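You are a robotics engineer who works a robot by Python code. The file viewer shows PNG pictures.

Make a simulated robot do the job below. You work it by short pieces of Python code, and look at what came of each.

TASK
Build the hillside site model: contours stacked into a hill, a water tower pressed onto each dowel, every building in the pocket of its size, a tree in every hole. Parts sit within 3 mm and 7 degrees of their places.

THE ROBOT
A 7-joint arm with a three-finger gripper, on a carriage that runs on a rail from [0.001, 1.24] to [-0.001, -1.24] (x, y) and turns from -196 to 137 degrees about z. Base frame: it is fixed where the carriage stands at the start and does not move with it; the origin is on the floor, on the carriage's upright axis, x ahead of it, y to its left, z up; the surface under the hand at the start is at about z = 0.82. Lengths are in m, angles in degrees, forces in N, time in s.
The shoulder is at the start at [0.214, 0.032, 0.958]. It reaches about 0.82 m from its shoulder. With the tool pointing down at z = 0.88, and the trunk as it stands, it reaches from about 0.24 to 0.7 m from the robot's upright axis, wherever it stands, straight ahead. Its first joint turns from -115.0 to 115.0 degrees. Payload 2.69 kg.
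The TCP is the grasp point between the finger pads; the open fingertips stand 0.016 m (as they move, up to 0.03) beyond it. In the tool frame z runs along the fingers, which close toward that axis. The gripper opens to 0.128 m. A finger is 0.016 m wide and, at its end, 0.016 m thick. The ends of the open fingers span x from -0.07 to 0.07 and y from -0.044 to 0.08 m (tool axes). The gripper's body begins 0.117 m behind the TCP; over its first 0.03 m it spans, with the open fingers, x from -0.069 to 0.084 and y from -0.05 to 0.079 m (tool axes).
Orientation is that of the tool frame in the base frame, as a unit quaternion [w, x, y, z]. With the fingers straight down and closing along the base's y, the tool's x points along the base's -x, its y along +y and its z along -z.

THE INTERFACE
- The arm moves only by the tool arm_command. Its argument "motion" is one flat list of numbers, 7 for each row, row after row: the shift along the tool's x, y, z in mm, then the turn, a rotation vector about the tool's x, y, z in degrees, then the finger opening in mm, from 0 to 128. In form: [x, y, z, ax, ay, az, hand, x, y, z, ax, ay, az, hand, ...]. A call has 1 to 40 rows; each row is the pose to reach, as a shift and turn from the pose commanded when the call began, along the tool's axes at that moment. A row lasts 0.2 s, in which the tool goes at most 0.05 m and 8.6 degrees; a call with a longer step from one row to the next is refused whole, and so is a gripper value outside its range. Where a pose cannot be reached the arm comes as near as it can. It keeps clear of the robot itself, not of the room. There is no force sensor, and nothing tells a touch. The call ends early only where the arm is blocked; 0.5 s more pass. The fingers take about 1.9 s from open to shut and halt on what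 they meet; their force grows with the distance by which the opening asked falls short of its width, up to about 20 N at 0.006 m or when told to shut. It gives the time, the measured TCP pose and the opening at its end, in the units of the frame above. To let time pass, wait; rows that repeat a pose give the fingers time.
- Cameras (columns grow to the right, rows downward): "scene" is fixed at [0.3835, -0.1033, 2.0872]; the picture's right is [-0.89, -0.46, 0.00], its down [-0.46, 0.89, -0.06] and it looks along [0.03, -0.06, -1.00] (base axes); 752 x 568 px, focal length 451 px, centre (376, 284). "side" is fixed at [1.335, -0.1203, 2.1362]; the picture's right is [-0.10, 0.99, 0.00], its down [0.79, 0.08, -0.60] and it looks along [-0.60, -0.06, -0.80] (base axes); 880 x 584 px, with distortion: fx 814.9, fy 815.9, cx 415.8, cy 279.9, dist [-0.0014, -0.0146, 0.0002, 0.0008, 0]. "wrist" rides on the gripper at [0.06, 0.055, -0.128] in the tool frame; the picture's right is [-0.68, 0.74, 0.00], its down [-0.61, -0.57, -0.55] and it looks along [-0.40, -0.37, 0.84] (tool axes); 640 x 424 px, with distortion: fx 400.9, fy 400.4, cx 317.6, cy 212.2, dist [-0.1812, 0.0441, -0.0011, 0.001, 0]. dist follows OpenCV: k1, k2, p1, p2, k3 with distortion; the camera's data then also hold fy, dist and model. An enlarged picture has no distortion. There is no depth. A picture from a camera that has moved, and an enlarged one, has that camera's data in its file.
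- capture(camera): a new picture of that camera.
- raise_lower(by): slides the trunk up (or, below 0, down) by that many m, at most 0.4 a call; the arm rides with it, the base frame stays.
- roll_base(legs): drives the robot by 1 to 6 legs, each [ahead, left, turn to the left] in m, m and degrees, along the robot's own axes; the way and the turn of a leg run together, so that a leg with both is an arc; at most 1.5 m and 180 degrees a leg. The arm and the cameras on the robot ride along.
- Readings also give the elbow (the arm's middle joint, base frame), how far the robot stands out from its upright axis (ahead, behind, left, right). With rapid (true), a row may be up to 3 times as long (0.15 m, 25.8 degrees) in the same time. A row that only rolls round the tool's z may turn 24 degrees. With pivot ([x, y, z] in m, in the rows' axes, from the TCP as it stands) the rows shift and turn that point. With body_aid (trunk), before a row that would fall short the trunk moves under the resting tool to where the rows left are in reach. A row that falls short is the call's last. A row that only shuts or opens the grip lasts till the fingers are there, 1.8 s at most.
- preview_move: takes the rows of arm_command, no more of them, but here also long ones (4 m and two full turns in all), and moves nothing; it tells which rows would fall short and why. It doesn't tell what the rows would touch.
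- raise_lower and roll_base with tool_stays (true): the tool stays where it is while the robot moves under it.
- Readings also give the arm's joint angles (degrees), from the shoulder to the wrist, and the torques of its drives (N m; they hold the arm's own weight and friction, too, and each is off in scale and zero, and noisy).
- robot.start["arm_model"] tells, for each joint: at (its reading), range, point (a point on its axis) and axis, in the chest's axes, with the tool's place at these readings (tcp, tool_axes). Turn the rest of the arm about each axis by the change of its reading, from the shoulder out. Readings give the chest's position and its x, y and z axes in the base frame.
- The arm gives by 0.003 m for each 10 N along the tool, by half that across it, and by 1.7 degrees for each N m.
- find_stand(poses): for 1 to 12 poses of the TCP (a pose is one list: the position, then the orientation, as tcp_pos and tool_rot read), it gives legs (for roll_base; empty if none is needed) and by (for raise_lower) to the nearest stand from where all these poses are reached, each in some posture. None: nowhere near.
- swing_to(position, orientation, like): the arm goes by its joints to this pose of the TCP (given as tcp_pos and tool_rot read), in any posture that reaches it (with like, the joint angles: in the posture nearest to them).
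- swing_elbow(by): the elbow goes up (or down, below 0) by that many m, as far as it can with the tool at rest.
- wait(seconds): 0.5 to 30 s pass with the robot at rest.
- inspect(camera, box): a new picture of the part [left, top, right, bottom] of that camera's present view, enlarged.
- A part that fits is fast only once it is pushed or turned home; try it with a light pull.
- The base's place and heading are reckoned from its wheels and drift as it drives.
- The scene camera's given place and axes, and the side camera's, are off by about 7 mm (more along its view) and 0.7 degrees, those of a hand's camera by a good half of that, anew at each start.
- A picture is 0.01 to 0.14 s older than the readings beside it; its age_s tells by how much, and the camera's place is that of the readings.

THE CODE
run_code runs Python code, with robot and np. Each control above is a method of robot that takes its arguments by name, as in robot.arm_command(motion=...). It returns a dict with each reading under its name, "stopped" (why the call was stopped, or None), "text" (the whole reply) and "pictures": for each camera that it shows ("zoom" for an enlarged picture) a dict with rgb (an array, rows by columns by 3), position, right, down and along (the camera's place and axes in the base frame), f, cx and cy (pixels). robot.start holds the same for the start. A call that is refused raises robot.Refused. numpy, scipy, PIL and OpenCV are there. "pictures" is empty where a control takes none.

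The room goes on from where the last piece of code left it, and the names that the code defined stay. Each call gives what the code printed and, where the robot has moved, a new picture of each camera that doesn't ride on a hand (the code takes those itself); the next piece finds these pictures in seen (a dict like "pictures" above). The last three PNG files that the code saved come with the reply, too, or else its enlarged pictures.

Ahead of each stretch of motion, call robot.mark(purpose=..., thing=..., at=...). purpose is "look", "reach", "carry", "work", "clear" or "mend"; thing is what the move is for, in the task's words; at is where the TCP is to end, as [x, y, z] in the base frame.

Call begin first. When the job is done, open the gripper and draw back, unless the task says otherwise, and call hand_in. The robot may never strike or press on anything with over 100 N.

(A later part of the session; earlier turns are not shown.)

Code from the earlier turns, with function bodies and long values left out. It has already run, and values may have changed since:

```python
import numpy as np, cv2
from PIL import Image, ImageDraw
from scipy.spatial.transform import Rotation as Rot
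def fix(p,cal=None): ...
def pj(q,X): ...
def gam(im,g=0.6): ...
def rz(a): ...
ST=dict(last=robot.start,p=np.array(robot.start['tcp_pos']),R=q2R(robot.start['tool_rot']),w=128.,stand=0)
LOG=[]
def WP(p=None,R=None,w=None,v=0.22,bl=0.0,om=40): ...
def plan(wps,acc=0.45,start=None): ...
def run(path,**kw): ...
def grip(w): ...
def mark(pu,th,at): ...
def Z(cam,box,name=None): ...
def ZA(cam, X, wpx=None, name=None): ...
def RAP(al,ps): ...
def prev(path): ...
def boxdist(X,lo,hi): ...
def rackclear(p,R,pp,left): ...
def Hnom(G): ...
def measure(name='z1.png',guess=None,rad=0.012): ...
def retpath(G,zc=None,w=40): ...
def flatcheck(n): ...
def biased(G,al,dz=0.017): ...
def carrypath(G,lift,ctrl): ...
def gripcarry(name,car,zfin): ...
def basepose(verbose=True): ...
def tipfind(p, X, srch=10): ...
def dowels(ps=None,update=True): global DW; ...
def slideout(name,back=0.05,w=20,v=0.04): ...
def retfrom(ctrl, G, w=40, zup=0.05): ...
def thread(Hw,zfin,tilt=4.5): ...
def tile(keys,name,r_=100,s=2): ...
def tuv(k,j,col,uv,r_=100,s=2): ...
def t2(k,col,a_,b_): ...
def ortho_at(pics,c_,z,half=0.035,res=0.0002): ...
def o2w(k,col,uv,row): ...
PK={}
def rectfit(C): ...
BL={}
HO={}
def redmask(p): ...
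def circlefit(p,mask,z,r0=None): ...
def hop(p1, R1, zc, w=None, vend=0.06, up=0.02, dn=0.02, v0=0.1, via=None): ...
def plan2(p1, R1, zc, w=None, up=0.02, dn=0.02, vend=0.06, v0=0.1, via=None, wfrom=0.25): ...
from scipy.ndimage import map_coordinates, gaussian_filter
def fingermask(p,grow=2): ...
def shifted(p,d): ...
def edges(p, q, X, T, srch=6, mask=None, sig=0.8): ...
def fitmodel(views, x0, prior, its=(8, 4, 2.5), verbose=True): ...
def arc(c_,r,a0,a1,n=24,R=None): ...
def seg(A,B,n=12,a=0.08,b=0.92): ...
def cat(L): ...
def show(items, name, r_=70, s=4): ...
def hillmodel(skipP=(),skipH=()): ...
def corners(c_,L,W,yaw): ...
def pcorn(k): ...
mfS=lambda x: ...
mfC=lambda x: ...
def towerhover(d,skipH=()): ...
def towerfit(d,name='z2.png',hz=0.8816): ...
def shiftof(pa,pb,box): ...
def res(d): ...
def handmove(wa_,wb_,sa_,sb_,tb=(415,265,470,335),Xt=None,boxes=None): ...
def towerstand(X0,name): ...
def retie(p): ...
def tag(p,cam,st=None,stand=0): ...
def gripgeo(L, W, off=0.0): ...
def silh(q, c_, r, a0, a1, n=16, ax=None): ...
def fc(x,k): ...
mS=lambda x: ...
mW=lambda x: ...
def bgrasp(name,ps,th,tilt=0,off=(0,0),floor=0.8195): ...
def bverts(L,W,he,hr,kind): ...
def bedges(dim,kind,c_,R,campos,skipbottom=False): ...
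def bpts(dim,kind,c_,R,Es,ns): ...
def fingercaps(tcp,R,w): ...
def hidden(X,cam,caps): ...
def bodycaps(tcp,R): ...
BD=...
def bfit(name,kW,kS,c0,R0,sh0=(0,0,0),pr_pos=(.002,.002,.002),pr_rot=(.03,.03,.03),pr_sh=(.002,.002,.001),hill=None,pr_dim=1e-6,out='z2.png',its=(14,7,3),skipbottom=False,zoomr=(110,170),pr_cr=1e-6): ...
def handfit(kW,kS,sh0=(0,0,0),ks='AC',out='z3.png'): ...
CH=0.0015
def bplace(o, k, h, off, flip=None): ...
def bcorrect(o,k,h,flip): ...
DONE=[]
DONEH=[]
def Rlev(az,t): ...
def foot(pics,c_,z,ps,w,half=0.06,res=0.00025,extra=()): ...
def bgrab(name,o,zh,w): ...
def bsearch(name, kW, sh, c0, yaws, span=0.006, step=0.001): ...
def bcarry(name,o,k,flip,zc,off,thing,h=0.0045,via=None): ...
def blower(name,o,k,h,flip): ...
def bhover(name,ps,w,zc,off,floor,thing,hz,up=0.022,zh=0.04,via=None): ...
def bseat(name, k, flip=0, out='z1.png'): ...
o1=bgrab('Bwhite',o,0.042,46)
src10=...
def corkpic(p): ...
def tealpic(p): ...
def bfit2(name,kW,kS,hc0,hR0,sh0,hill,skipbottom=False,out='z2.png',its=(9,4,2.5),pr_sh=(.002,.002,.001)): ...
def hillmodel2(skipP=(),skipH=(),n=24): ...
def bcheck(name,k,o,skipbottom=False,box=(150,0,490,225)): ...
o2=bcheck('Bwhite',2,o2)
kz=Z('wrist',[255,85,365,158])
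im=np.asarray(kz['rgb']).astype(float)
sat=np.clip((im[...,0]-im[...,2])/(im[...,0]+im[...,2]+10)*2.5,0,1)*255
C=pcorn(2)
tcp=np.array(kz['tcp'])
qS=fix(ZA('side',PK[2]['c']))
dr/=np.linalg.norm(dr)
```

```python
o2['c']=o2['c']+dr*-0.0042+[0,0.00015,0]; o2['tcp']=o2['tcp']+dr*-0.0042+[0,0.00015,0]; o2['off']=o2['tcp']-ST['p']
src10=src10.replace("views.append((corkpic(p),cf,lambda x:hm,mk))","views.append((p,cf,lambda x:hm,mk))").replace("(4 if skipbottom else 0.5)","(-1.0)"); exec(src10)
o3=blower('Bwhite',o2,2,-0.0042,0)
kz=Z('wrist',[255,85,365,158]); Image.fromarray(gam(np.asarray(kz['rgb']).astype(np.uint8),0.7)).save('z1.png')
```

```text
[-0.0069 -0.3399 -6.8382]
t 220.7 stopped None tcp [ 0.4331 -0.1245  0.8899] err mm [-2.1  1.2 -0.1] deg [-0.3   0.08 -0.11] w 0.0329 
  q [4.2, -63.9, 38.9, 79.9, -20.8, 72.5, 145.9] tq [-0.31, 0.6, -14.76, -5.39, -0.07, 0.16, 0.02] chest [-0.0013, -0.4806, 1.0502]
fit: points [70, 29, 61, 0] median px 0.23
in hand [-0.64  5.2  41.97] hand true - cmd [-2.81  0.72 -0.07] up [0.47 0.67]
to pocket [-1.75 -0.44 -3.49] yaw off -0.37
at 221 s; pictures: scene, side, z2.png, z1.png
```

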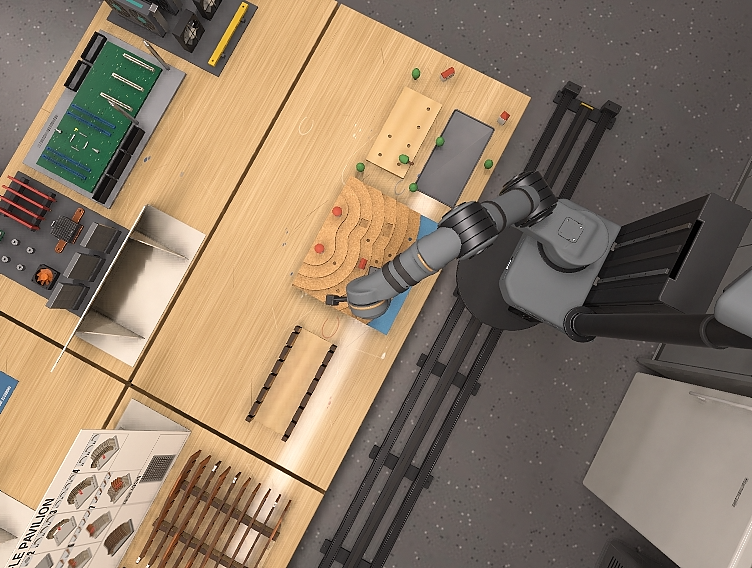

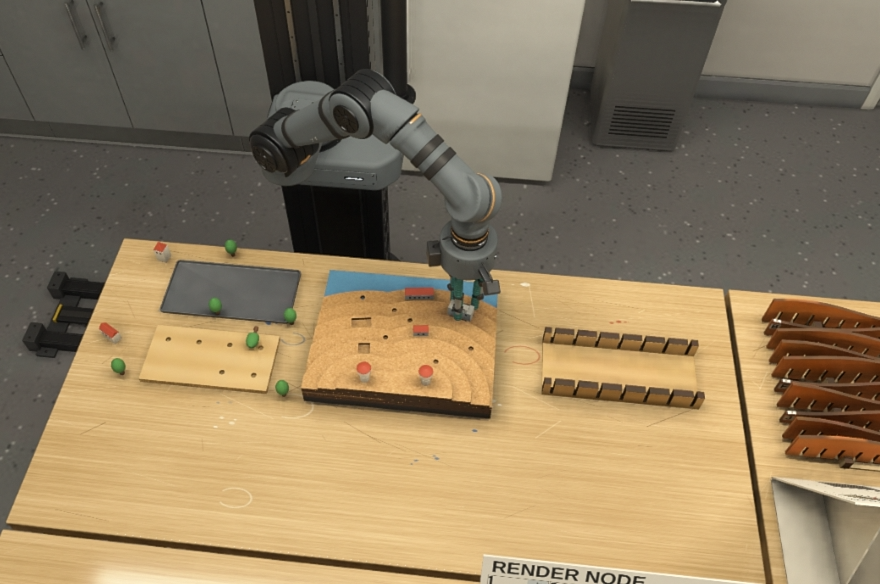

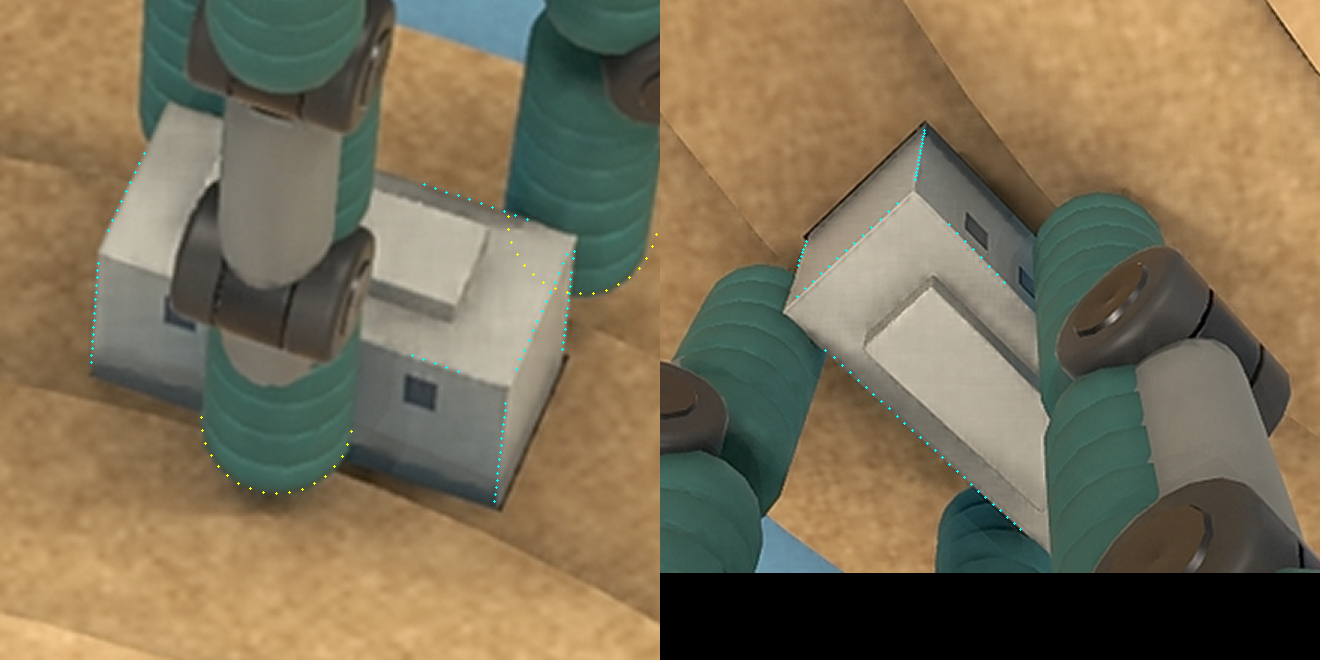

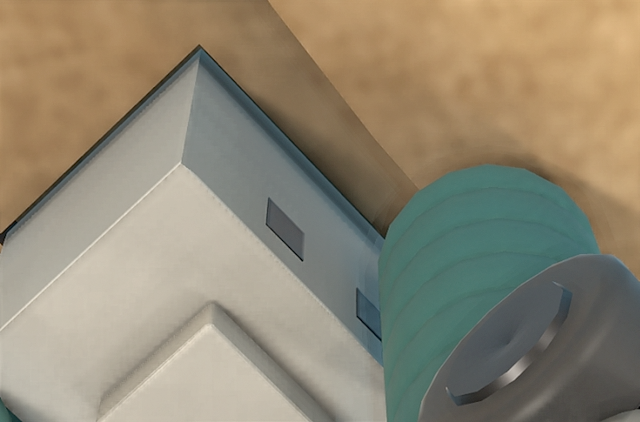

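```python
kF=Z('wrist',[0,0,640,424]); 
import glob; fs=sorted(glob.glob('*zoom*.png')); print(fs[-12:])
sh=o3['tcp']-np.array(kF['tcp'])+np.array([0.001,0,0.0014]); q=shifted(kF,sh); hm=hillmodel2(skipP=DONE+[2])
im=Image.fromarray(gam(np.asarray(kF['rgb']).astype(np.uint8),0.8)).resize((1280,844),Image.BICUBIC); d=ImageDraw.Draw(im)
for u,v in (pj(q,hm[0])+0.5)*2-0.5: d.ellipse([u-1,v-1,u+1,v+1],fill='cyan')
im.save('z1.png')
for e in LOG[-3:]: print(e['tcp_pos'],e['joint angles'],e['joint torques'])
```

```text
[]
[0.377, -0.667, 0.8666] [67.4, -58.2, 13.7, 132.5, -10.6, 39.3, 125.2] [-0.46, 0.16, -8.55, -4.0, -0.04, 0.03, 0.05]
[0.4334, -0.1241, 0.896] [3.9, -63.6, 38.4, 79.5, -21.2, 73.5, 145.5] [-0.61, 0.76, -14.97, -5.72, -0.07, 0.11, -0.04]
[0.4331, -0.1245, 0.8899] [4.2, -63.9, 38.9, 79.9, -20.8, 72.5, 145.9] [-0.31, 0.6, -14.76, -5.39, -0.07, 0.16, 0.02]
at 221 s; pictures: z1.png
```

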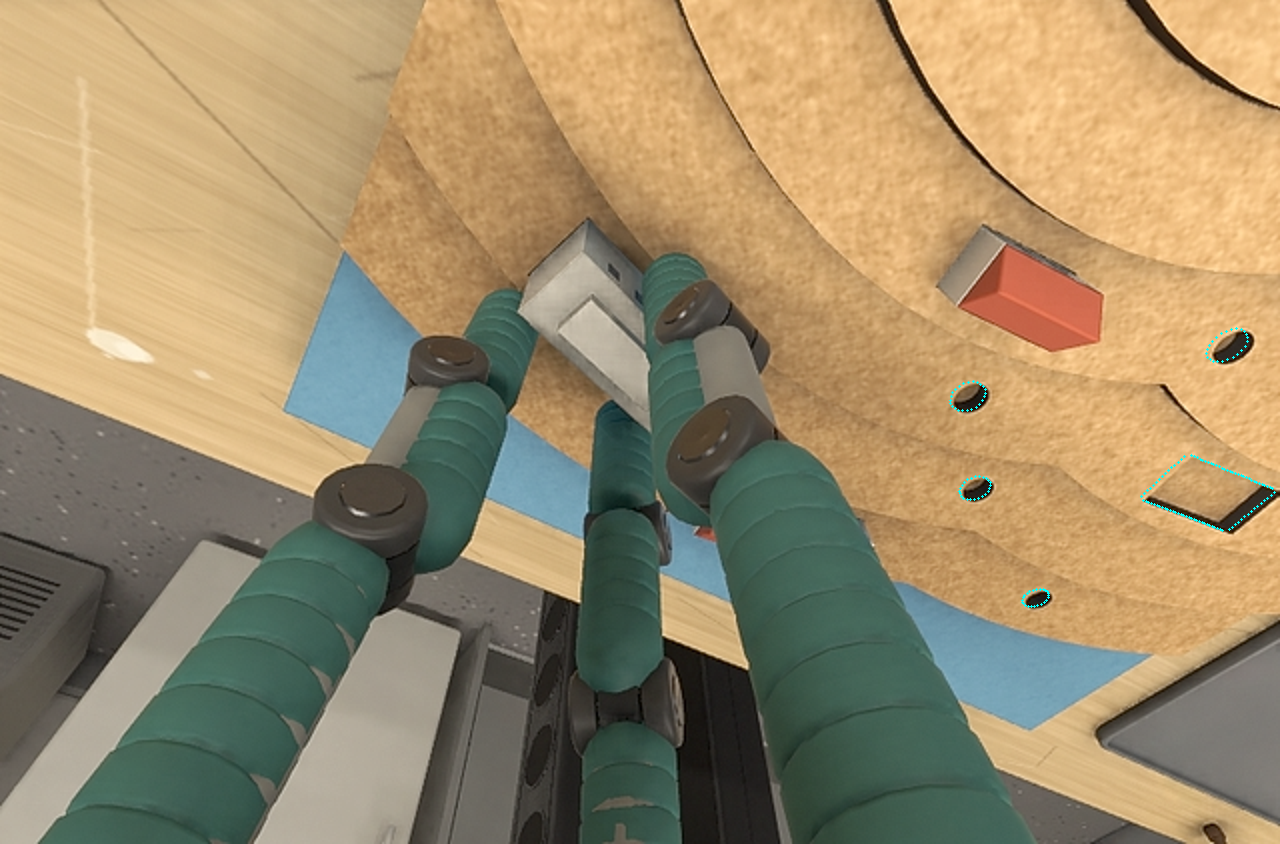

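```python
src10=src10.replace("pr_sh=(.002,.002,.001)):","pr_sh=(.002,.002,.001),kX=None):").replace("    x=fitmodel(views,x0,[*pr_sh,","""    if kX is not None:
        cx_=lambda x:shifted(kX,x[:3]+tcp-np.array(kX['tcp'])); cp=cx_(x0)['position']; kx=~hidden(hill[0],cp,caps+bc)&(np.linalg.norm(hill[0][:,:2]-c0[:2],axis=1)>dim[0]*0.6); hx=(hill[0][kx],hill[1][kx])
        views.append((kX,cx_,lambda x:hx,fingermask(kX)))
    x=fitmodel(views,x0,[*pr_sh,""").replace("hillmodel2(skipP=DONE,skipH=DONEH),skipbottom)","hillmodel2(skipP=DONE,skipH=DONEH),skipbottom,kX=Z('wrist',[0,0,640,424]),its=(6,3,2))")
exec(src10)
o3['off']=np.array([-0.0018,0.0007,0.0012]); o4=bcheck('Bwhite',2,o3,True); o4=bcheck('Bwhite',2,o4,True)
```

```text
fit: points [71, 28, 61, 22, 183] median px 0.24
in hand [-0.62  5.3  41.52] hand true - cmd [-2.3   0.73  0.04] up [0.55 0.69]
to pocket [-1.15 -0.44 -2.93] yaw off -0.34
fit: points [71, 28, 62, 33, 183] median px 0.24
in hand [-0.57  5.38 41.44] hand true - cmd [-2.25  0.7  -0.  ] up [0.46 0.68]
to pocket [-1.01 -0.45 -2.89] yaw off -0.32
at 221 s; pictures: z2.png
```

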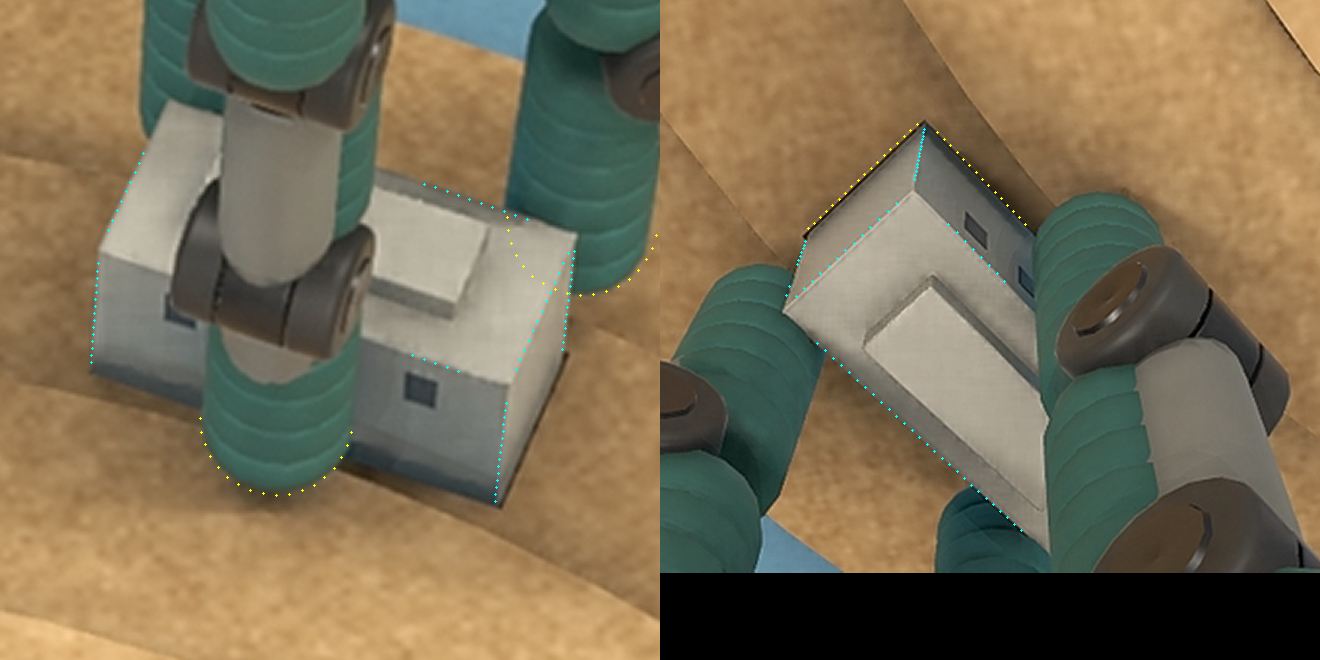

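```python
def bhover2(name,ta,d,w,zc,off,floor,thing,hz,zh,up=0.024,via=None):
    # building axis at tool azimuth ta, its centre d along that axis
    b=BL[name]; Rg=RAP(0,b['yaw']+ta); hc=np.array([d*np.cos(np.radians(ta)),d*np.sin(np.radians(ta)),zh]); g=np.array([*b['c'][:2],floor+CH])-Rg@hc+off; hp=g+[0,0,hz]
    pth=plan2(hp,Rg,zc,w=w,up=up,dn=0.008,vend=0.07,via=via); t_=prev(pth); print(len(pth),t_)
    if 'every row is in reach' not in t_: return None
    mark('reach',thing,g); r=run(pth)
    kW=Z('wrist',[130,0,510,252]); kS=ZA('side',b['c']); sh=ST['p']-np.array(off)-np.array(kW['tcp'])
    o=bfit(name,kW,kS,[*b['c'][:2],floor+CH],rz(b['yaw']),sh0=sh,pr_pos=(.001,.001,.0005),pr_rot=(1e-4,1e-4,.03),pr_dim=0.0007); o['cmd']=ST['p'].copy(); o['want']=(hc,ta); return o
mark('clear','white building',ST['p']+[0,0,0.025]); grip(45); DONE.append(2)
BD['Bmed']=([0.037,0.018,0.0205,0.029],'gable')
o=bhover2('Bmed',30,0.0067,38,0.955,np.array([0.002,0.001,0.0003]),0.8198,'medium building',0.02,0.0395)
bseat('Bwhite',2)
```

```text
t 221.4 stopped None tcp [ 0.4335 -0.1244  0.8895] err mm [-1.7  1.3 -0.5] deg [-0.09 -0.19 -0.02] w 0.0447 
  q [4.4, -64.2, 38.8, 80.2, -20.8, 72.0, 146.3] tq [-0.68, 0.41, -14.78, -5.55, -0.03, 0.12, -0.02] chest [-0.0012, -0.4806, 1.0502]
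21 every row is in reach
t 226.0 stopped None tcp [ 0.538  -0.799   0.8823] err mm [-2.2  0.7  1.2] deg [-0.08  0.08 -0.23] w 0.0376 
  q [56.2, -30.7, 40.9, 78.0, -20.2, 72.0, 45.3] tq [0.36, -0.32, -15.54, -5.03, 0.1, -0.07, 0.06] chest [-0.0007, -0.4803, 1.0496]
fit: points [153, 159] median px 0.2
cam shift [-0.26 -2.48 -0.96] cam rot [0. 0. 0.] c [ 541.78 -794.83  821.31] yaw 59.72 up [ 0. -0.] dim [37.04 17.96 20.61 28.94]
in hand [ 6.19  3.91 59.35] hand true - cmd [-2.3  -1.2  -0.42]
fit: points [40, 40] median px 0.03
Bwhite seat error mm [-0.43  0.16  0.1 ] deg [-0.07  0.78  0.27]
at 226 s; pictures: scene, side, z2.png, z1.png
```

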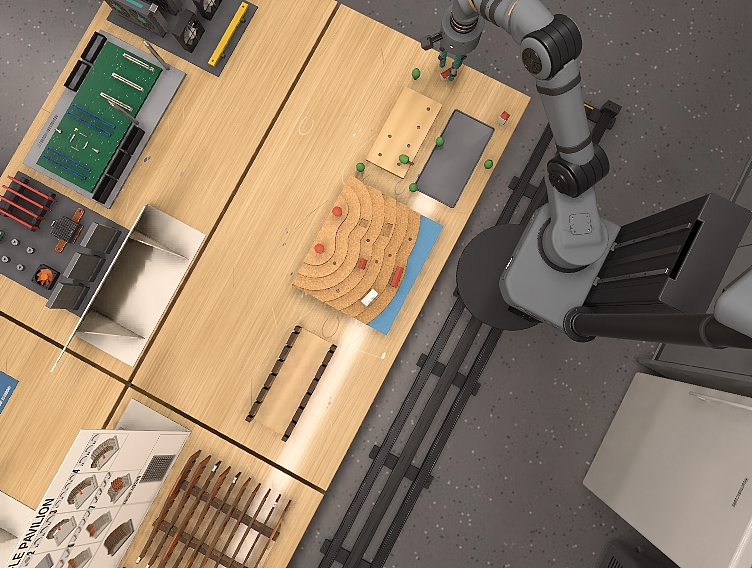

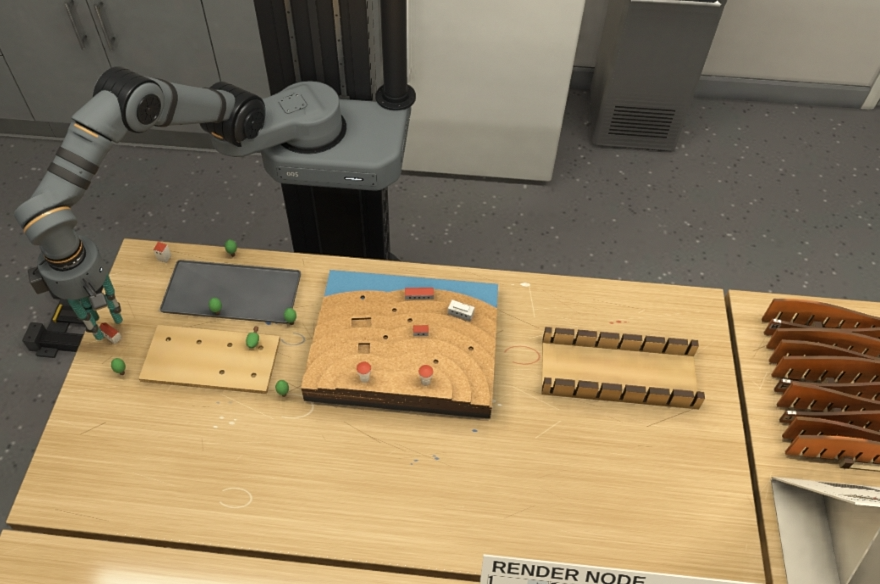

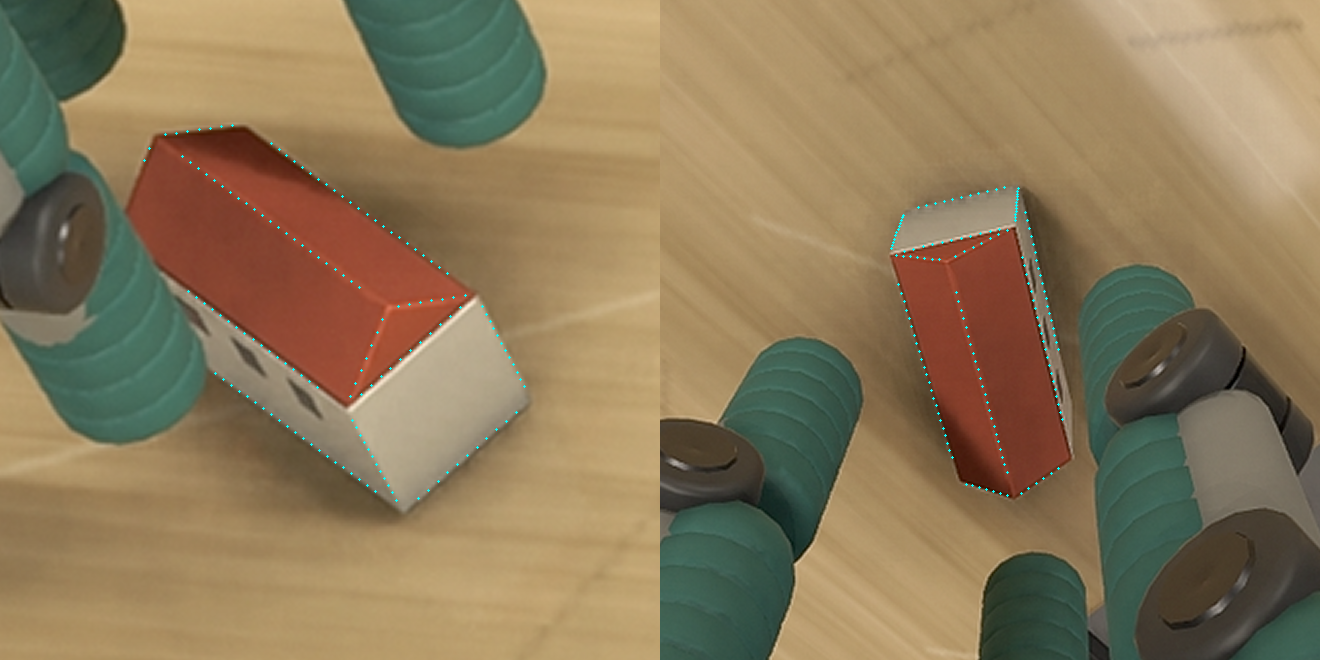

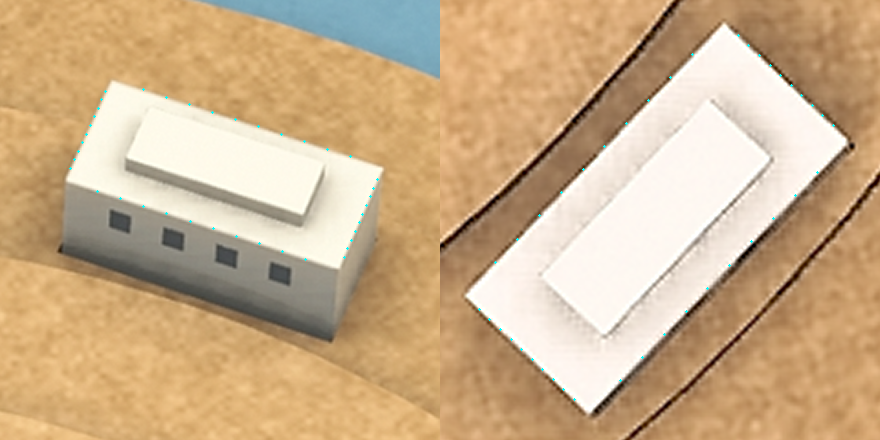

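```python
BD['Bmed']=([0.037,0.018,0.02058,0.0289],'gable')
def bgrab2(name,o):
    hc,ta=o['want']; yb=np.degrees(np.arctan2(o['hR'][1,0],o['hR'][0,0]))-ta; yb=(yb+45)%90-45
    Rn=ST['R']@rz(yb); pn=ST['p']+o['Rh']@o['hc']-o['Rh']@rz(yb)@hc; print('move',(pn-ST['p'])*1000,'turn',yb)
    mid=pn.copy(); mid[2]=ST['p'][2]*0.6+pn[2]*0.4
    r=run(plan([WP(mid,Rn,v=0.08,bl=0.005),WP(pn,Rn,v=0.06)])+[(pn,Rn,0)])
    kW=Z('wrist',[150,20,490,245]); kS=ZA('side',o['c']+[0,0,0.01]); sh=o['tcp']-(o['cmd'])+pn-np.array(kW['tcp'])
    n=bfit(name,kW,kS,o['c'],o['R'],sh0=sh,pr_sh=(1e-3,1e-3,1e-3),pr_pos=(.002,.002,.001),pr_rot=(.02,.02,.04)); print(np.round(n['hR'],3)); return n
o1=bgrab2('Bmed',o)
```

```text
move [  0.5667   0.3268 -19.8542] turn -0.36287149475632674
t 227.7 stopped None tcp [ 0.5407 -0.7974  0.8604] err mm [-0.1  1.9 -0.8] deg [-0.24  0.08 -0.1 ] w 0.023 
  q [59.3, -34.8, 43.7, 78.0, -19.1, 68.6, 46.9] tq [-0.16, 0.11, -15.76, -5.14, 0.01, 0.01, 0.01] chest [-0.0006, -0.4804, 1.05]
fit: points [119, 118] median px 0.22
cam shift [-1.53 -2.64  0.16] cam rot [0. 0. 0.] c [ 542.12 -794.47  821.36] yaw 59.46 up [-0.28 -0.25] dim [37.   18.   20.58 28.9 ]
in hand [ 5.95  3.36 38.64] hand true - cmd [-1.96 -0.94 -1.22]
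[[ 0.862  0.506 -0.008]
 [ 0.506 -0.862 -0.007]
 [-0.01   0.002 -1.   ]]
at 228 s; pictures: scene, side, z2.png
```

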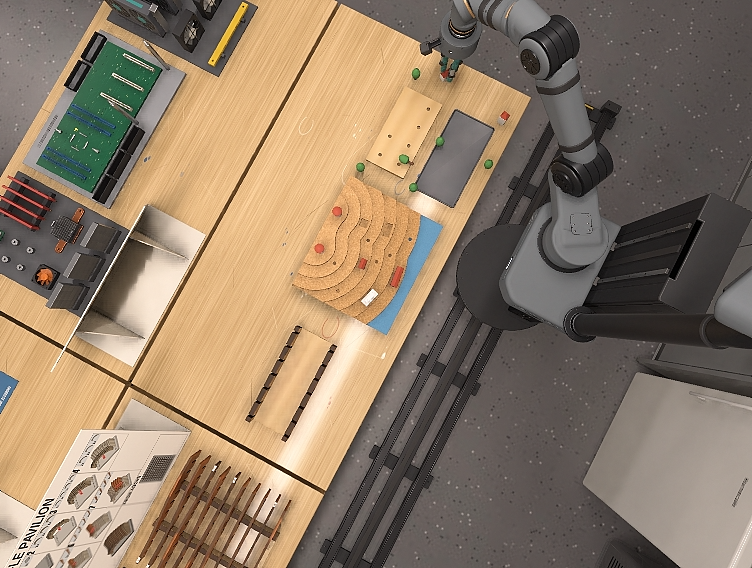

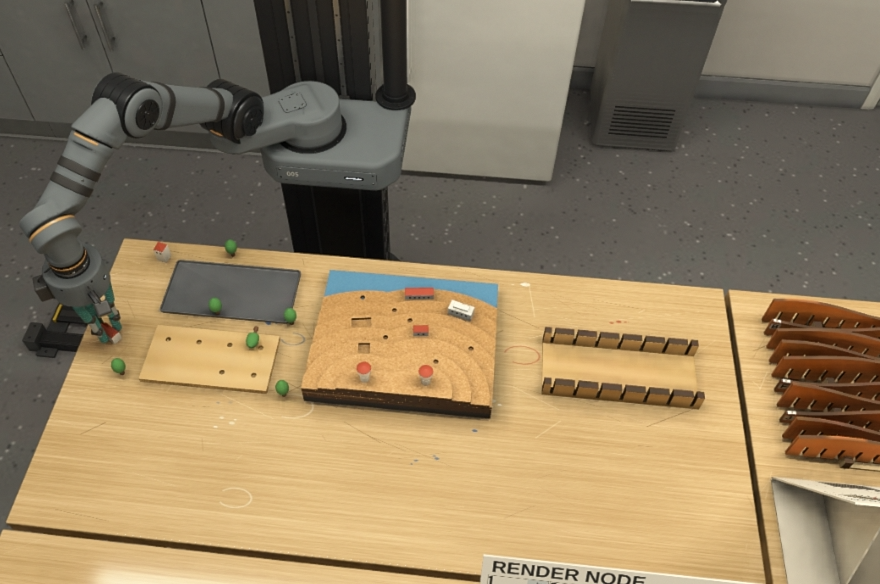

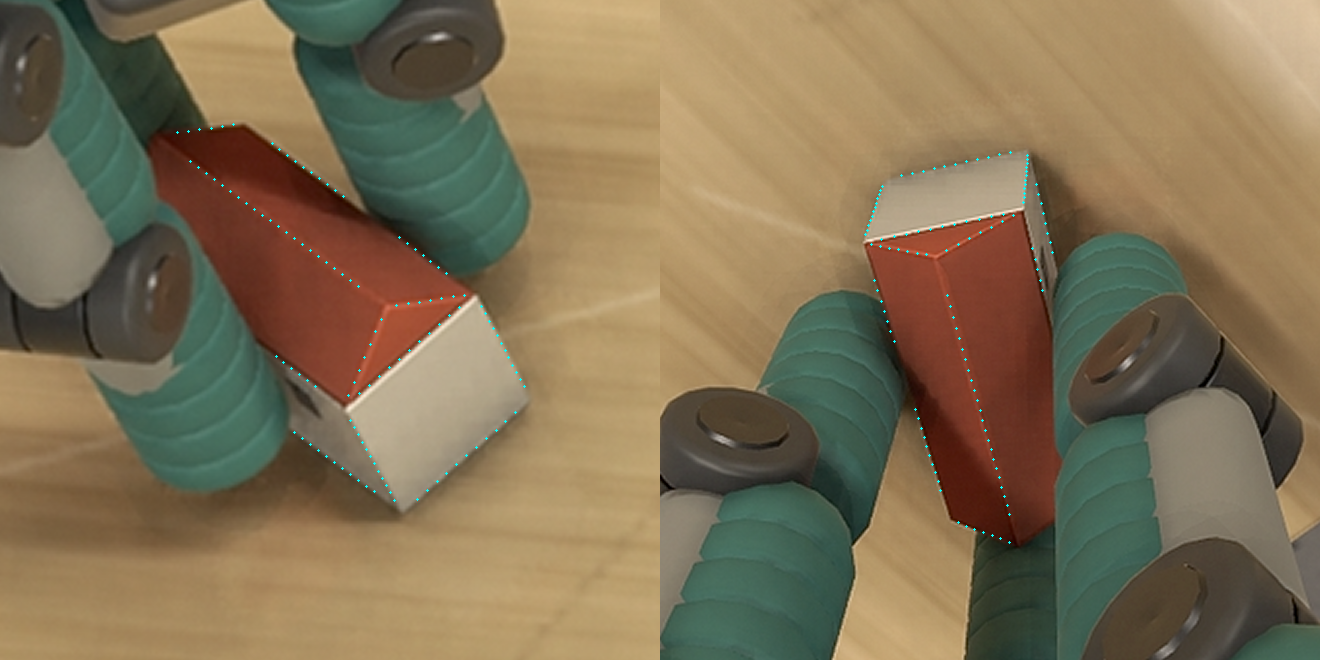

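```python
o2=bcarry('Bmed',o1,3,0,0.945,(0.0022,0.0,0.0003),'medium building')
o2=bcheck('Bmed',3,o2)
```

```text
17 every row is in reach
t 231.5 stopped None tcp [ 0.4836 -0.3189  0.9011] err mm [-2.1  1.2  0.1] deg [ 0.11  0.08 -0.31] w 0.023 
  q [29.4, -69.2, 27.7, 97.6, -17.9, 64.4, 73.4] tq [0.05, 0.14, -13.24, -4.91, -0.03, 0.11, 0.02] chest [-0.0018, -0.48, 1.0485]
fit: points [42, 34, 111, 165, 144] median px 0.25
in hand [ 5.91  3.39 38.93] hand true - cmd [-2.18  0.3  -0.98] up [-0.59 -0.08]
to pocket [0.08 0.4  3.55] yaw off -0.28
fit: points [39, 34, 111, 164, 144] median px 0.25
in hand [ 5.91  3.39 38.94] hand true - cmd [-2.18  0.3  -0.98] up [-0.62 -0.08]
to pocket [0.08 0.41 3.55] yaw off -0.3
at 232 s; pictures: scene, side, z2.png
```

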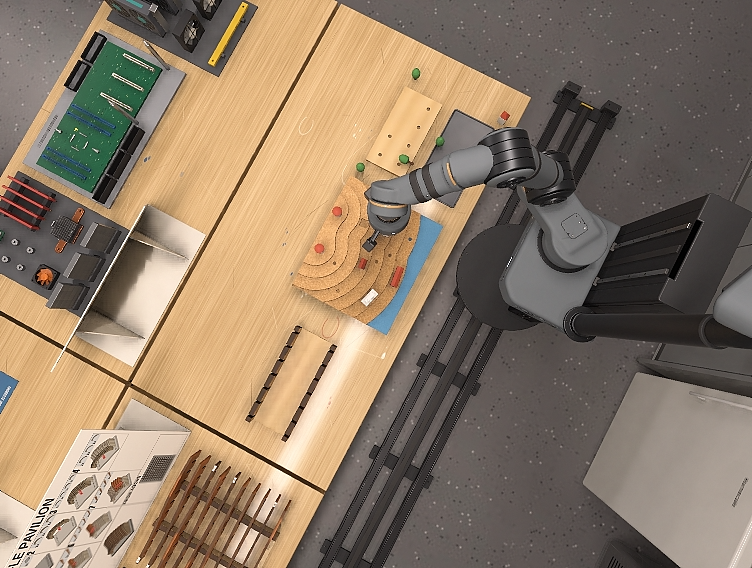

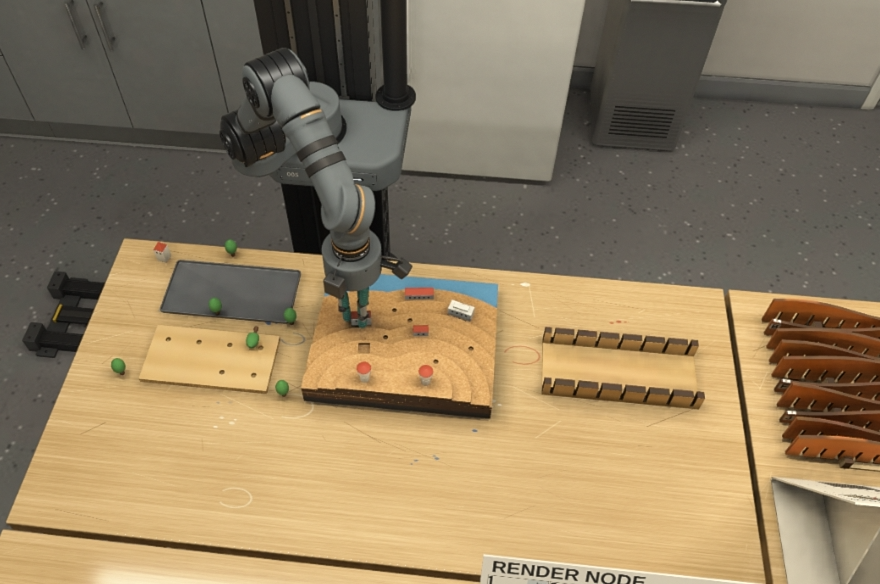

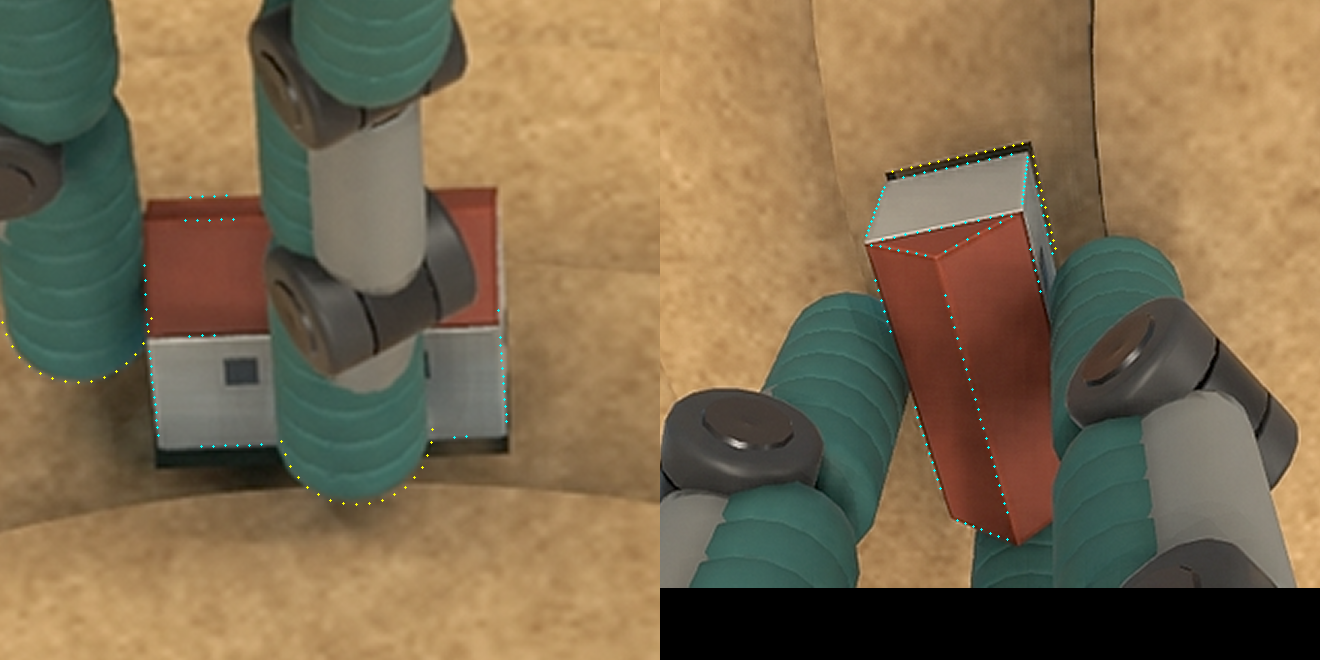

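```python
o3=blower('Bmed',o2,3,-0.0022,0)
```

```text
[-0.044  -0.4012 -5.7483]
t 232.6 stopped None tcp [ 0.483  -0.3215  0.8957] err mm [-2.7 -1.   0.5] deg [ 0.07 -0.02 -0.09] w 0.023 
  q [29.7, -69.5, 28.3, 98.2, -17.4, 63.0, 73.3] tq [-0.34, -0.02, -12.93, -4.89, -0.07, 0.0, 0.07] chest [-0.0019, -0.4802, 1.0485]
fit: points [35, 35, 92, 136, 144] median px 0.25
in hand [ 5.75  3.45 38.8 ] hand true - cmd [-2.27  0.09 -0.88] up [-0.91  0.33]
to pocket [ 0.05 -0.33 -1.97] yaw off 0.43
at 233 s; pictures: scene, side, z2.png
```

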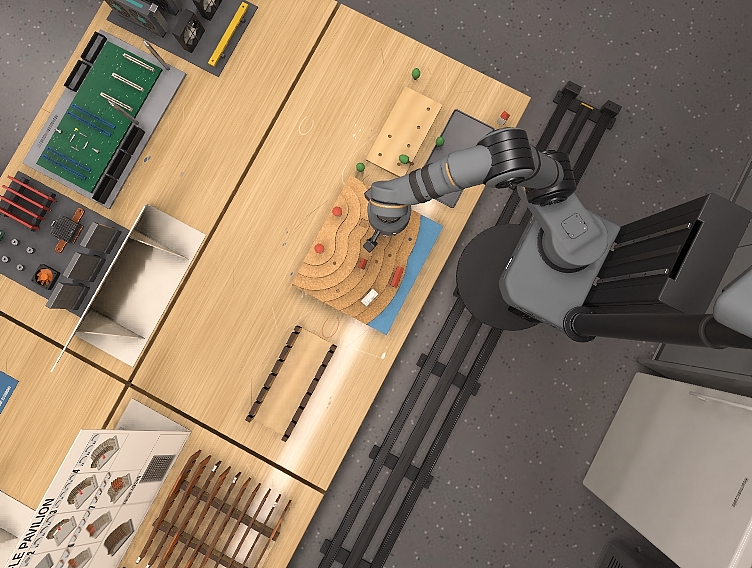

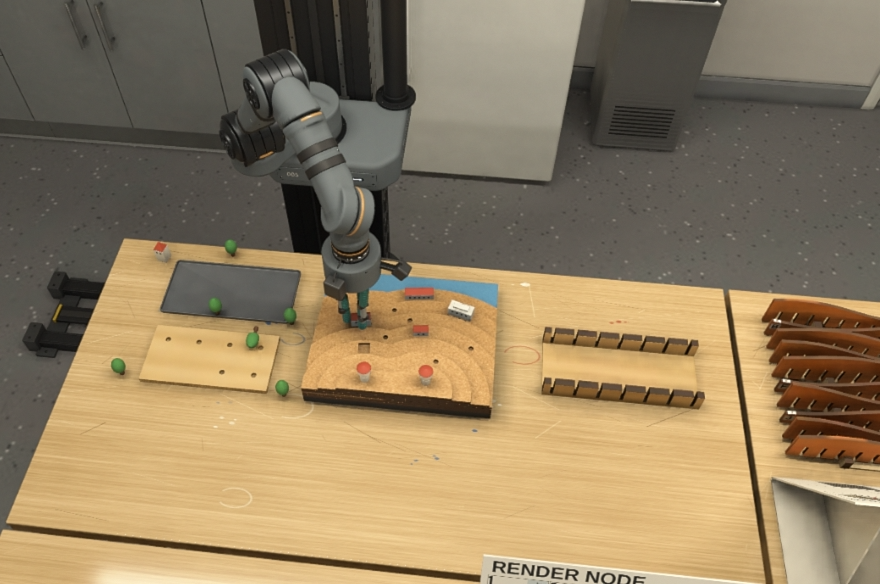

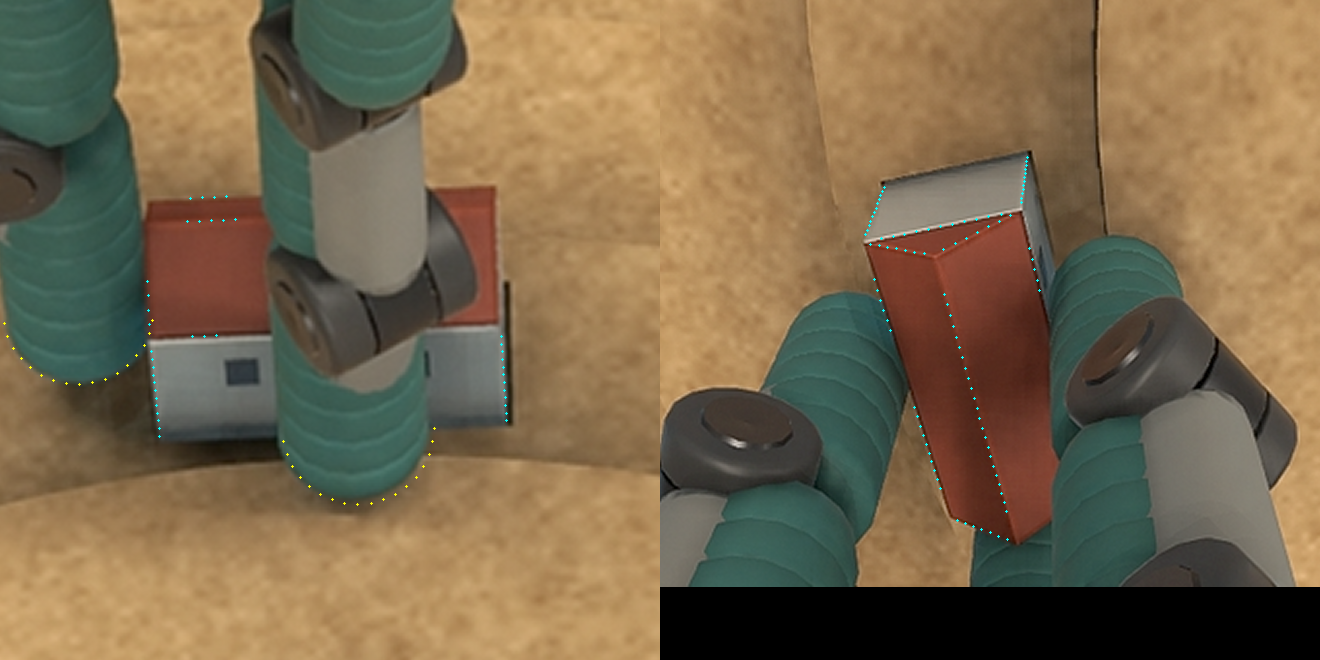

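```python
mark('clear','medium building',ST['p']+[0,0,0.025]); grip(37); DONE.append(3)
BD['Btall']=([0.021,0.021,0.0345,0.045],'pyr')
o=bhover2('Btall',30,0.0105,41,0.945,np.array([0.002,0.0015,0.0005]),0.8198,'tall building',0.025,0.0435)
bseat('Bmed',3)
```

```text
t 233.4 stopped None tcp [ 0.483  -0.3215  0.8956] err mm [-2.7 -1.   0.4] deg [ 0.07 -0.02 -0.09] w 0.0371 
  q [29.7, -69.5, 28.3, 98.2, -17.4, 63.0, 73.3] tq [-0.17, 0.18, -12.88, -5.13, -0.02, 0.04, 0.02] chest [-0.0019, -0.4802, 1.0485]
15 every row is in reach
t 236.9 stopped None tcp [ 0.3378 -0.7571  0.8908] err mm [-4.   1.4  0.5] deg [ 0.02 -0.16  0.06] w 0.0411 
  q [80.0, -54.2, 13.1, 125.0, -12.7, 48.6, 34.3] tq [-0.18, -0.33, -9.41, -4.38, 0.02, -0.07, 0.06] chest [-0.0021, -0.4802, 1.049]
fit: points [135, 185] median px 0.23
cam shift [ 0.75 -2.37 -0.44] cam rot [0. 0. 0.] c [ 342.35 -749.7   821.2 ] yaw 76.81 up [-0.  0.] dim [20.97 21.02 34.77 52.96]
in hand [ 8.29  6.23 69.13] hand true - cmd [-3.11 -1.08  0.01]
fit: points [70, 80] median px 0.45
Bmed seat error mm [ 0.92 -0.77  0.42] deg [-1.14 -2.14  0.62]
at 237 s; pictures: scene, side, z2.png, z1.png
```

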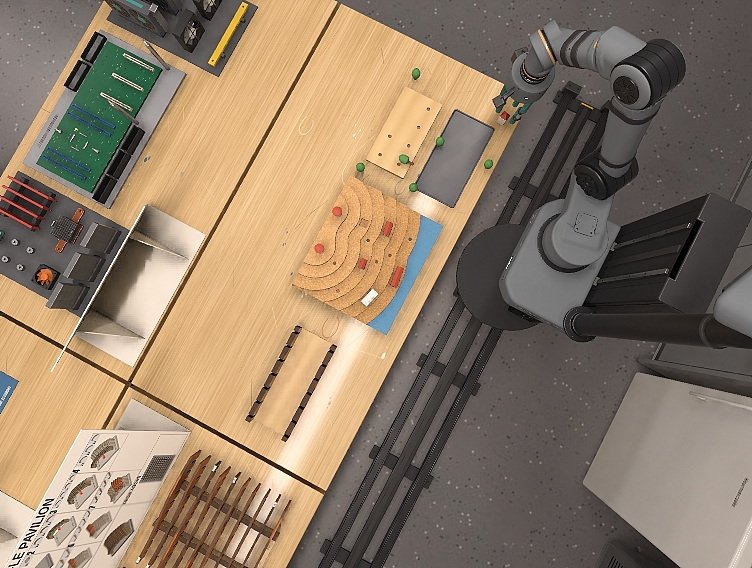

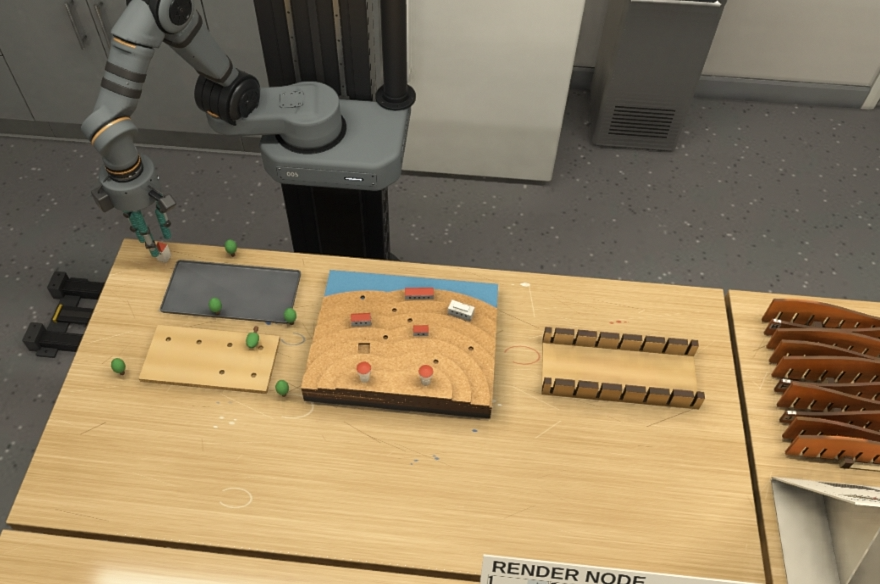

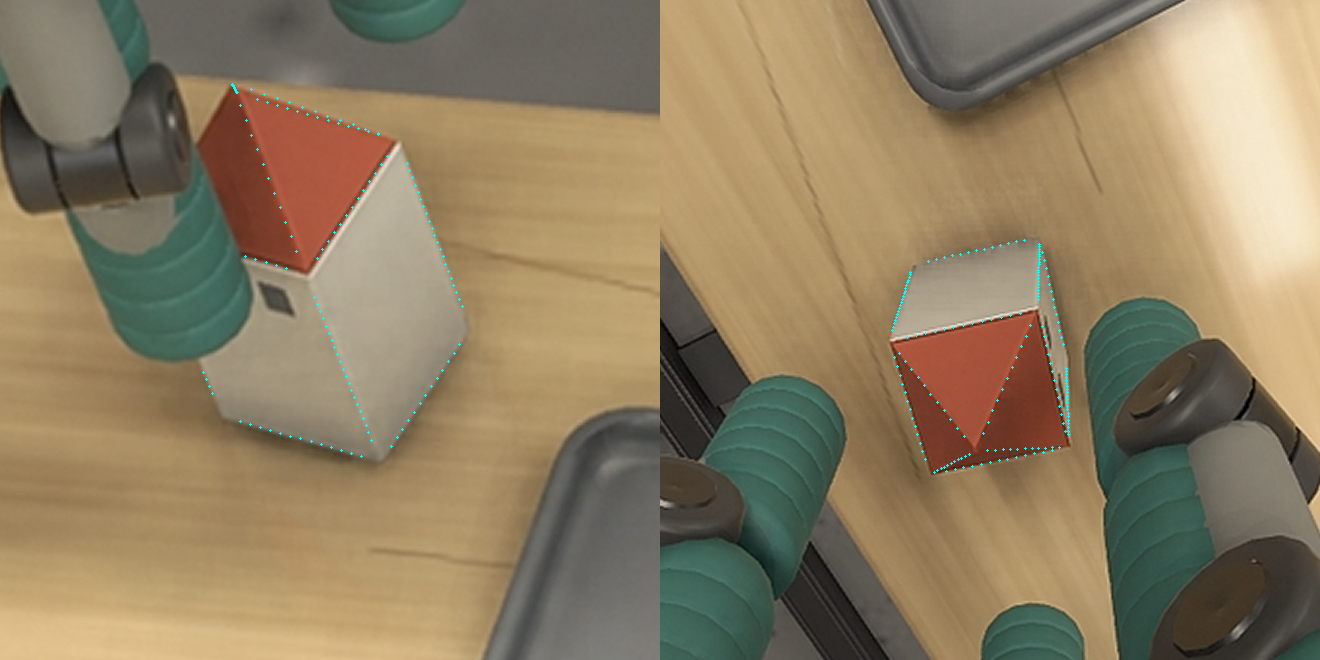

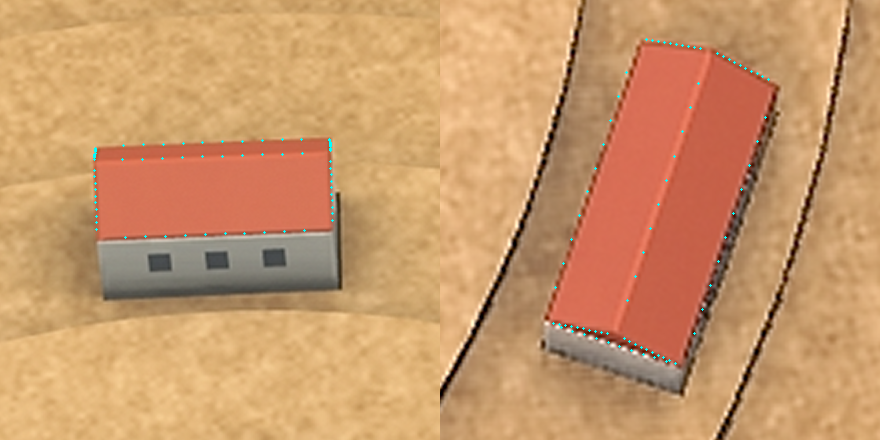

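```python
BD['Btall']=([0.021,0.021,0.0346,0.0533],'pyr')
o1=bgrab2('Btall',o)
```

```text
move [  1.1821  -0.4374 -25.6306] turn 0.2547163028338417
t 238.5 stopped None tcp [ 0.3404 -0.7569  0.8658] err mm [-2.6  2.   1.1] deg [ 0.   -0.   -0.25] w 0.0262 
  q [80.0, -54.2, 17.1, 127.0, -10.8, 41.8, 36.7] tq [-0.21, 0.16, -9.55, -4.12, 0.02, 0.02, 0.03] chest [-0.0019, -0.4802, 1.049]
fit: points [85, 125] median px 0.22
cam shift [-1.2  -2.33 -0.47] cam rot [0. 0. 0.] c [ 342.04 -750.15  821.33] yaw 76.68 up [-0.15  0.11] dim [21.  21.  34.6 53.3]
in hand [ 8.52  4.93 43.31] hand true - cmd [-3.2  -0.87 -0.04]
[[ 0.867  0.498  0.004]
 [ 0.498 -0.867 -0.002]
 [ 0.002  0.004 -1.   ]]
at 239 s; pictures: scene, side, z2.png
```

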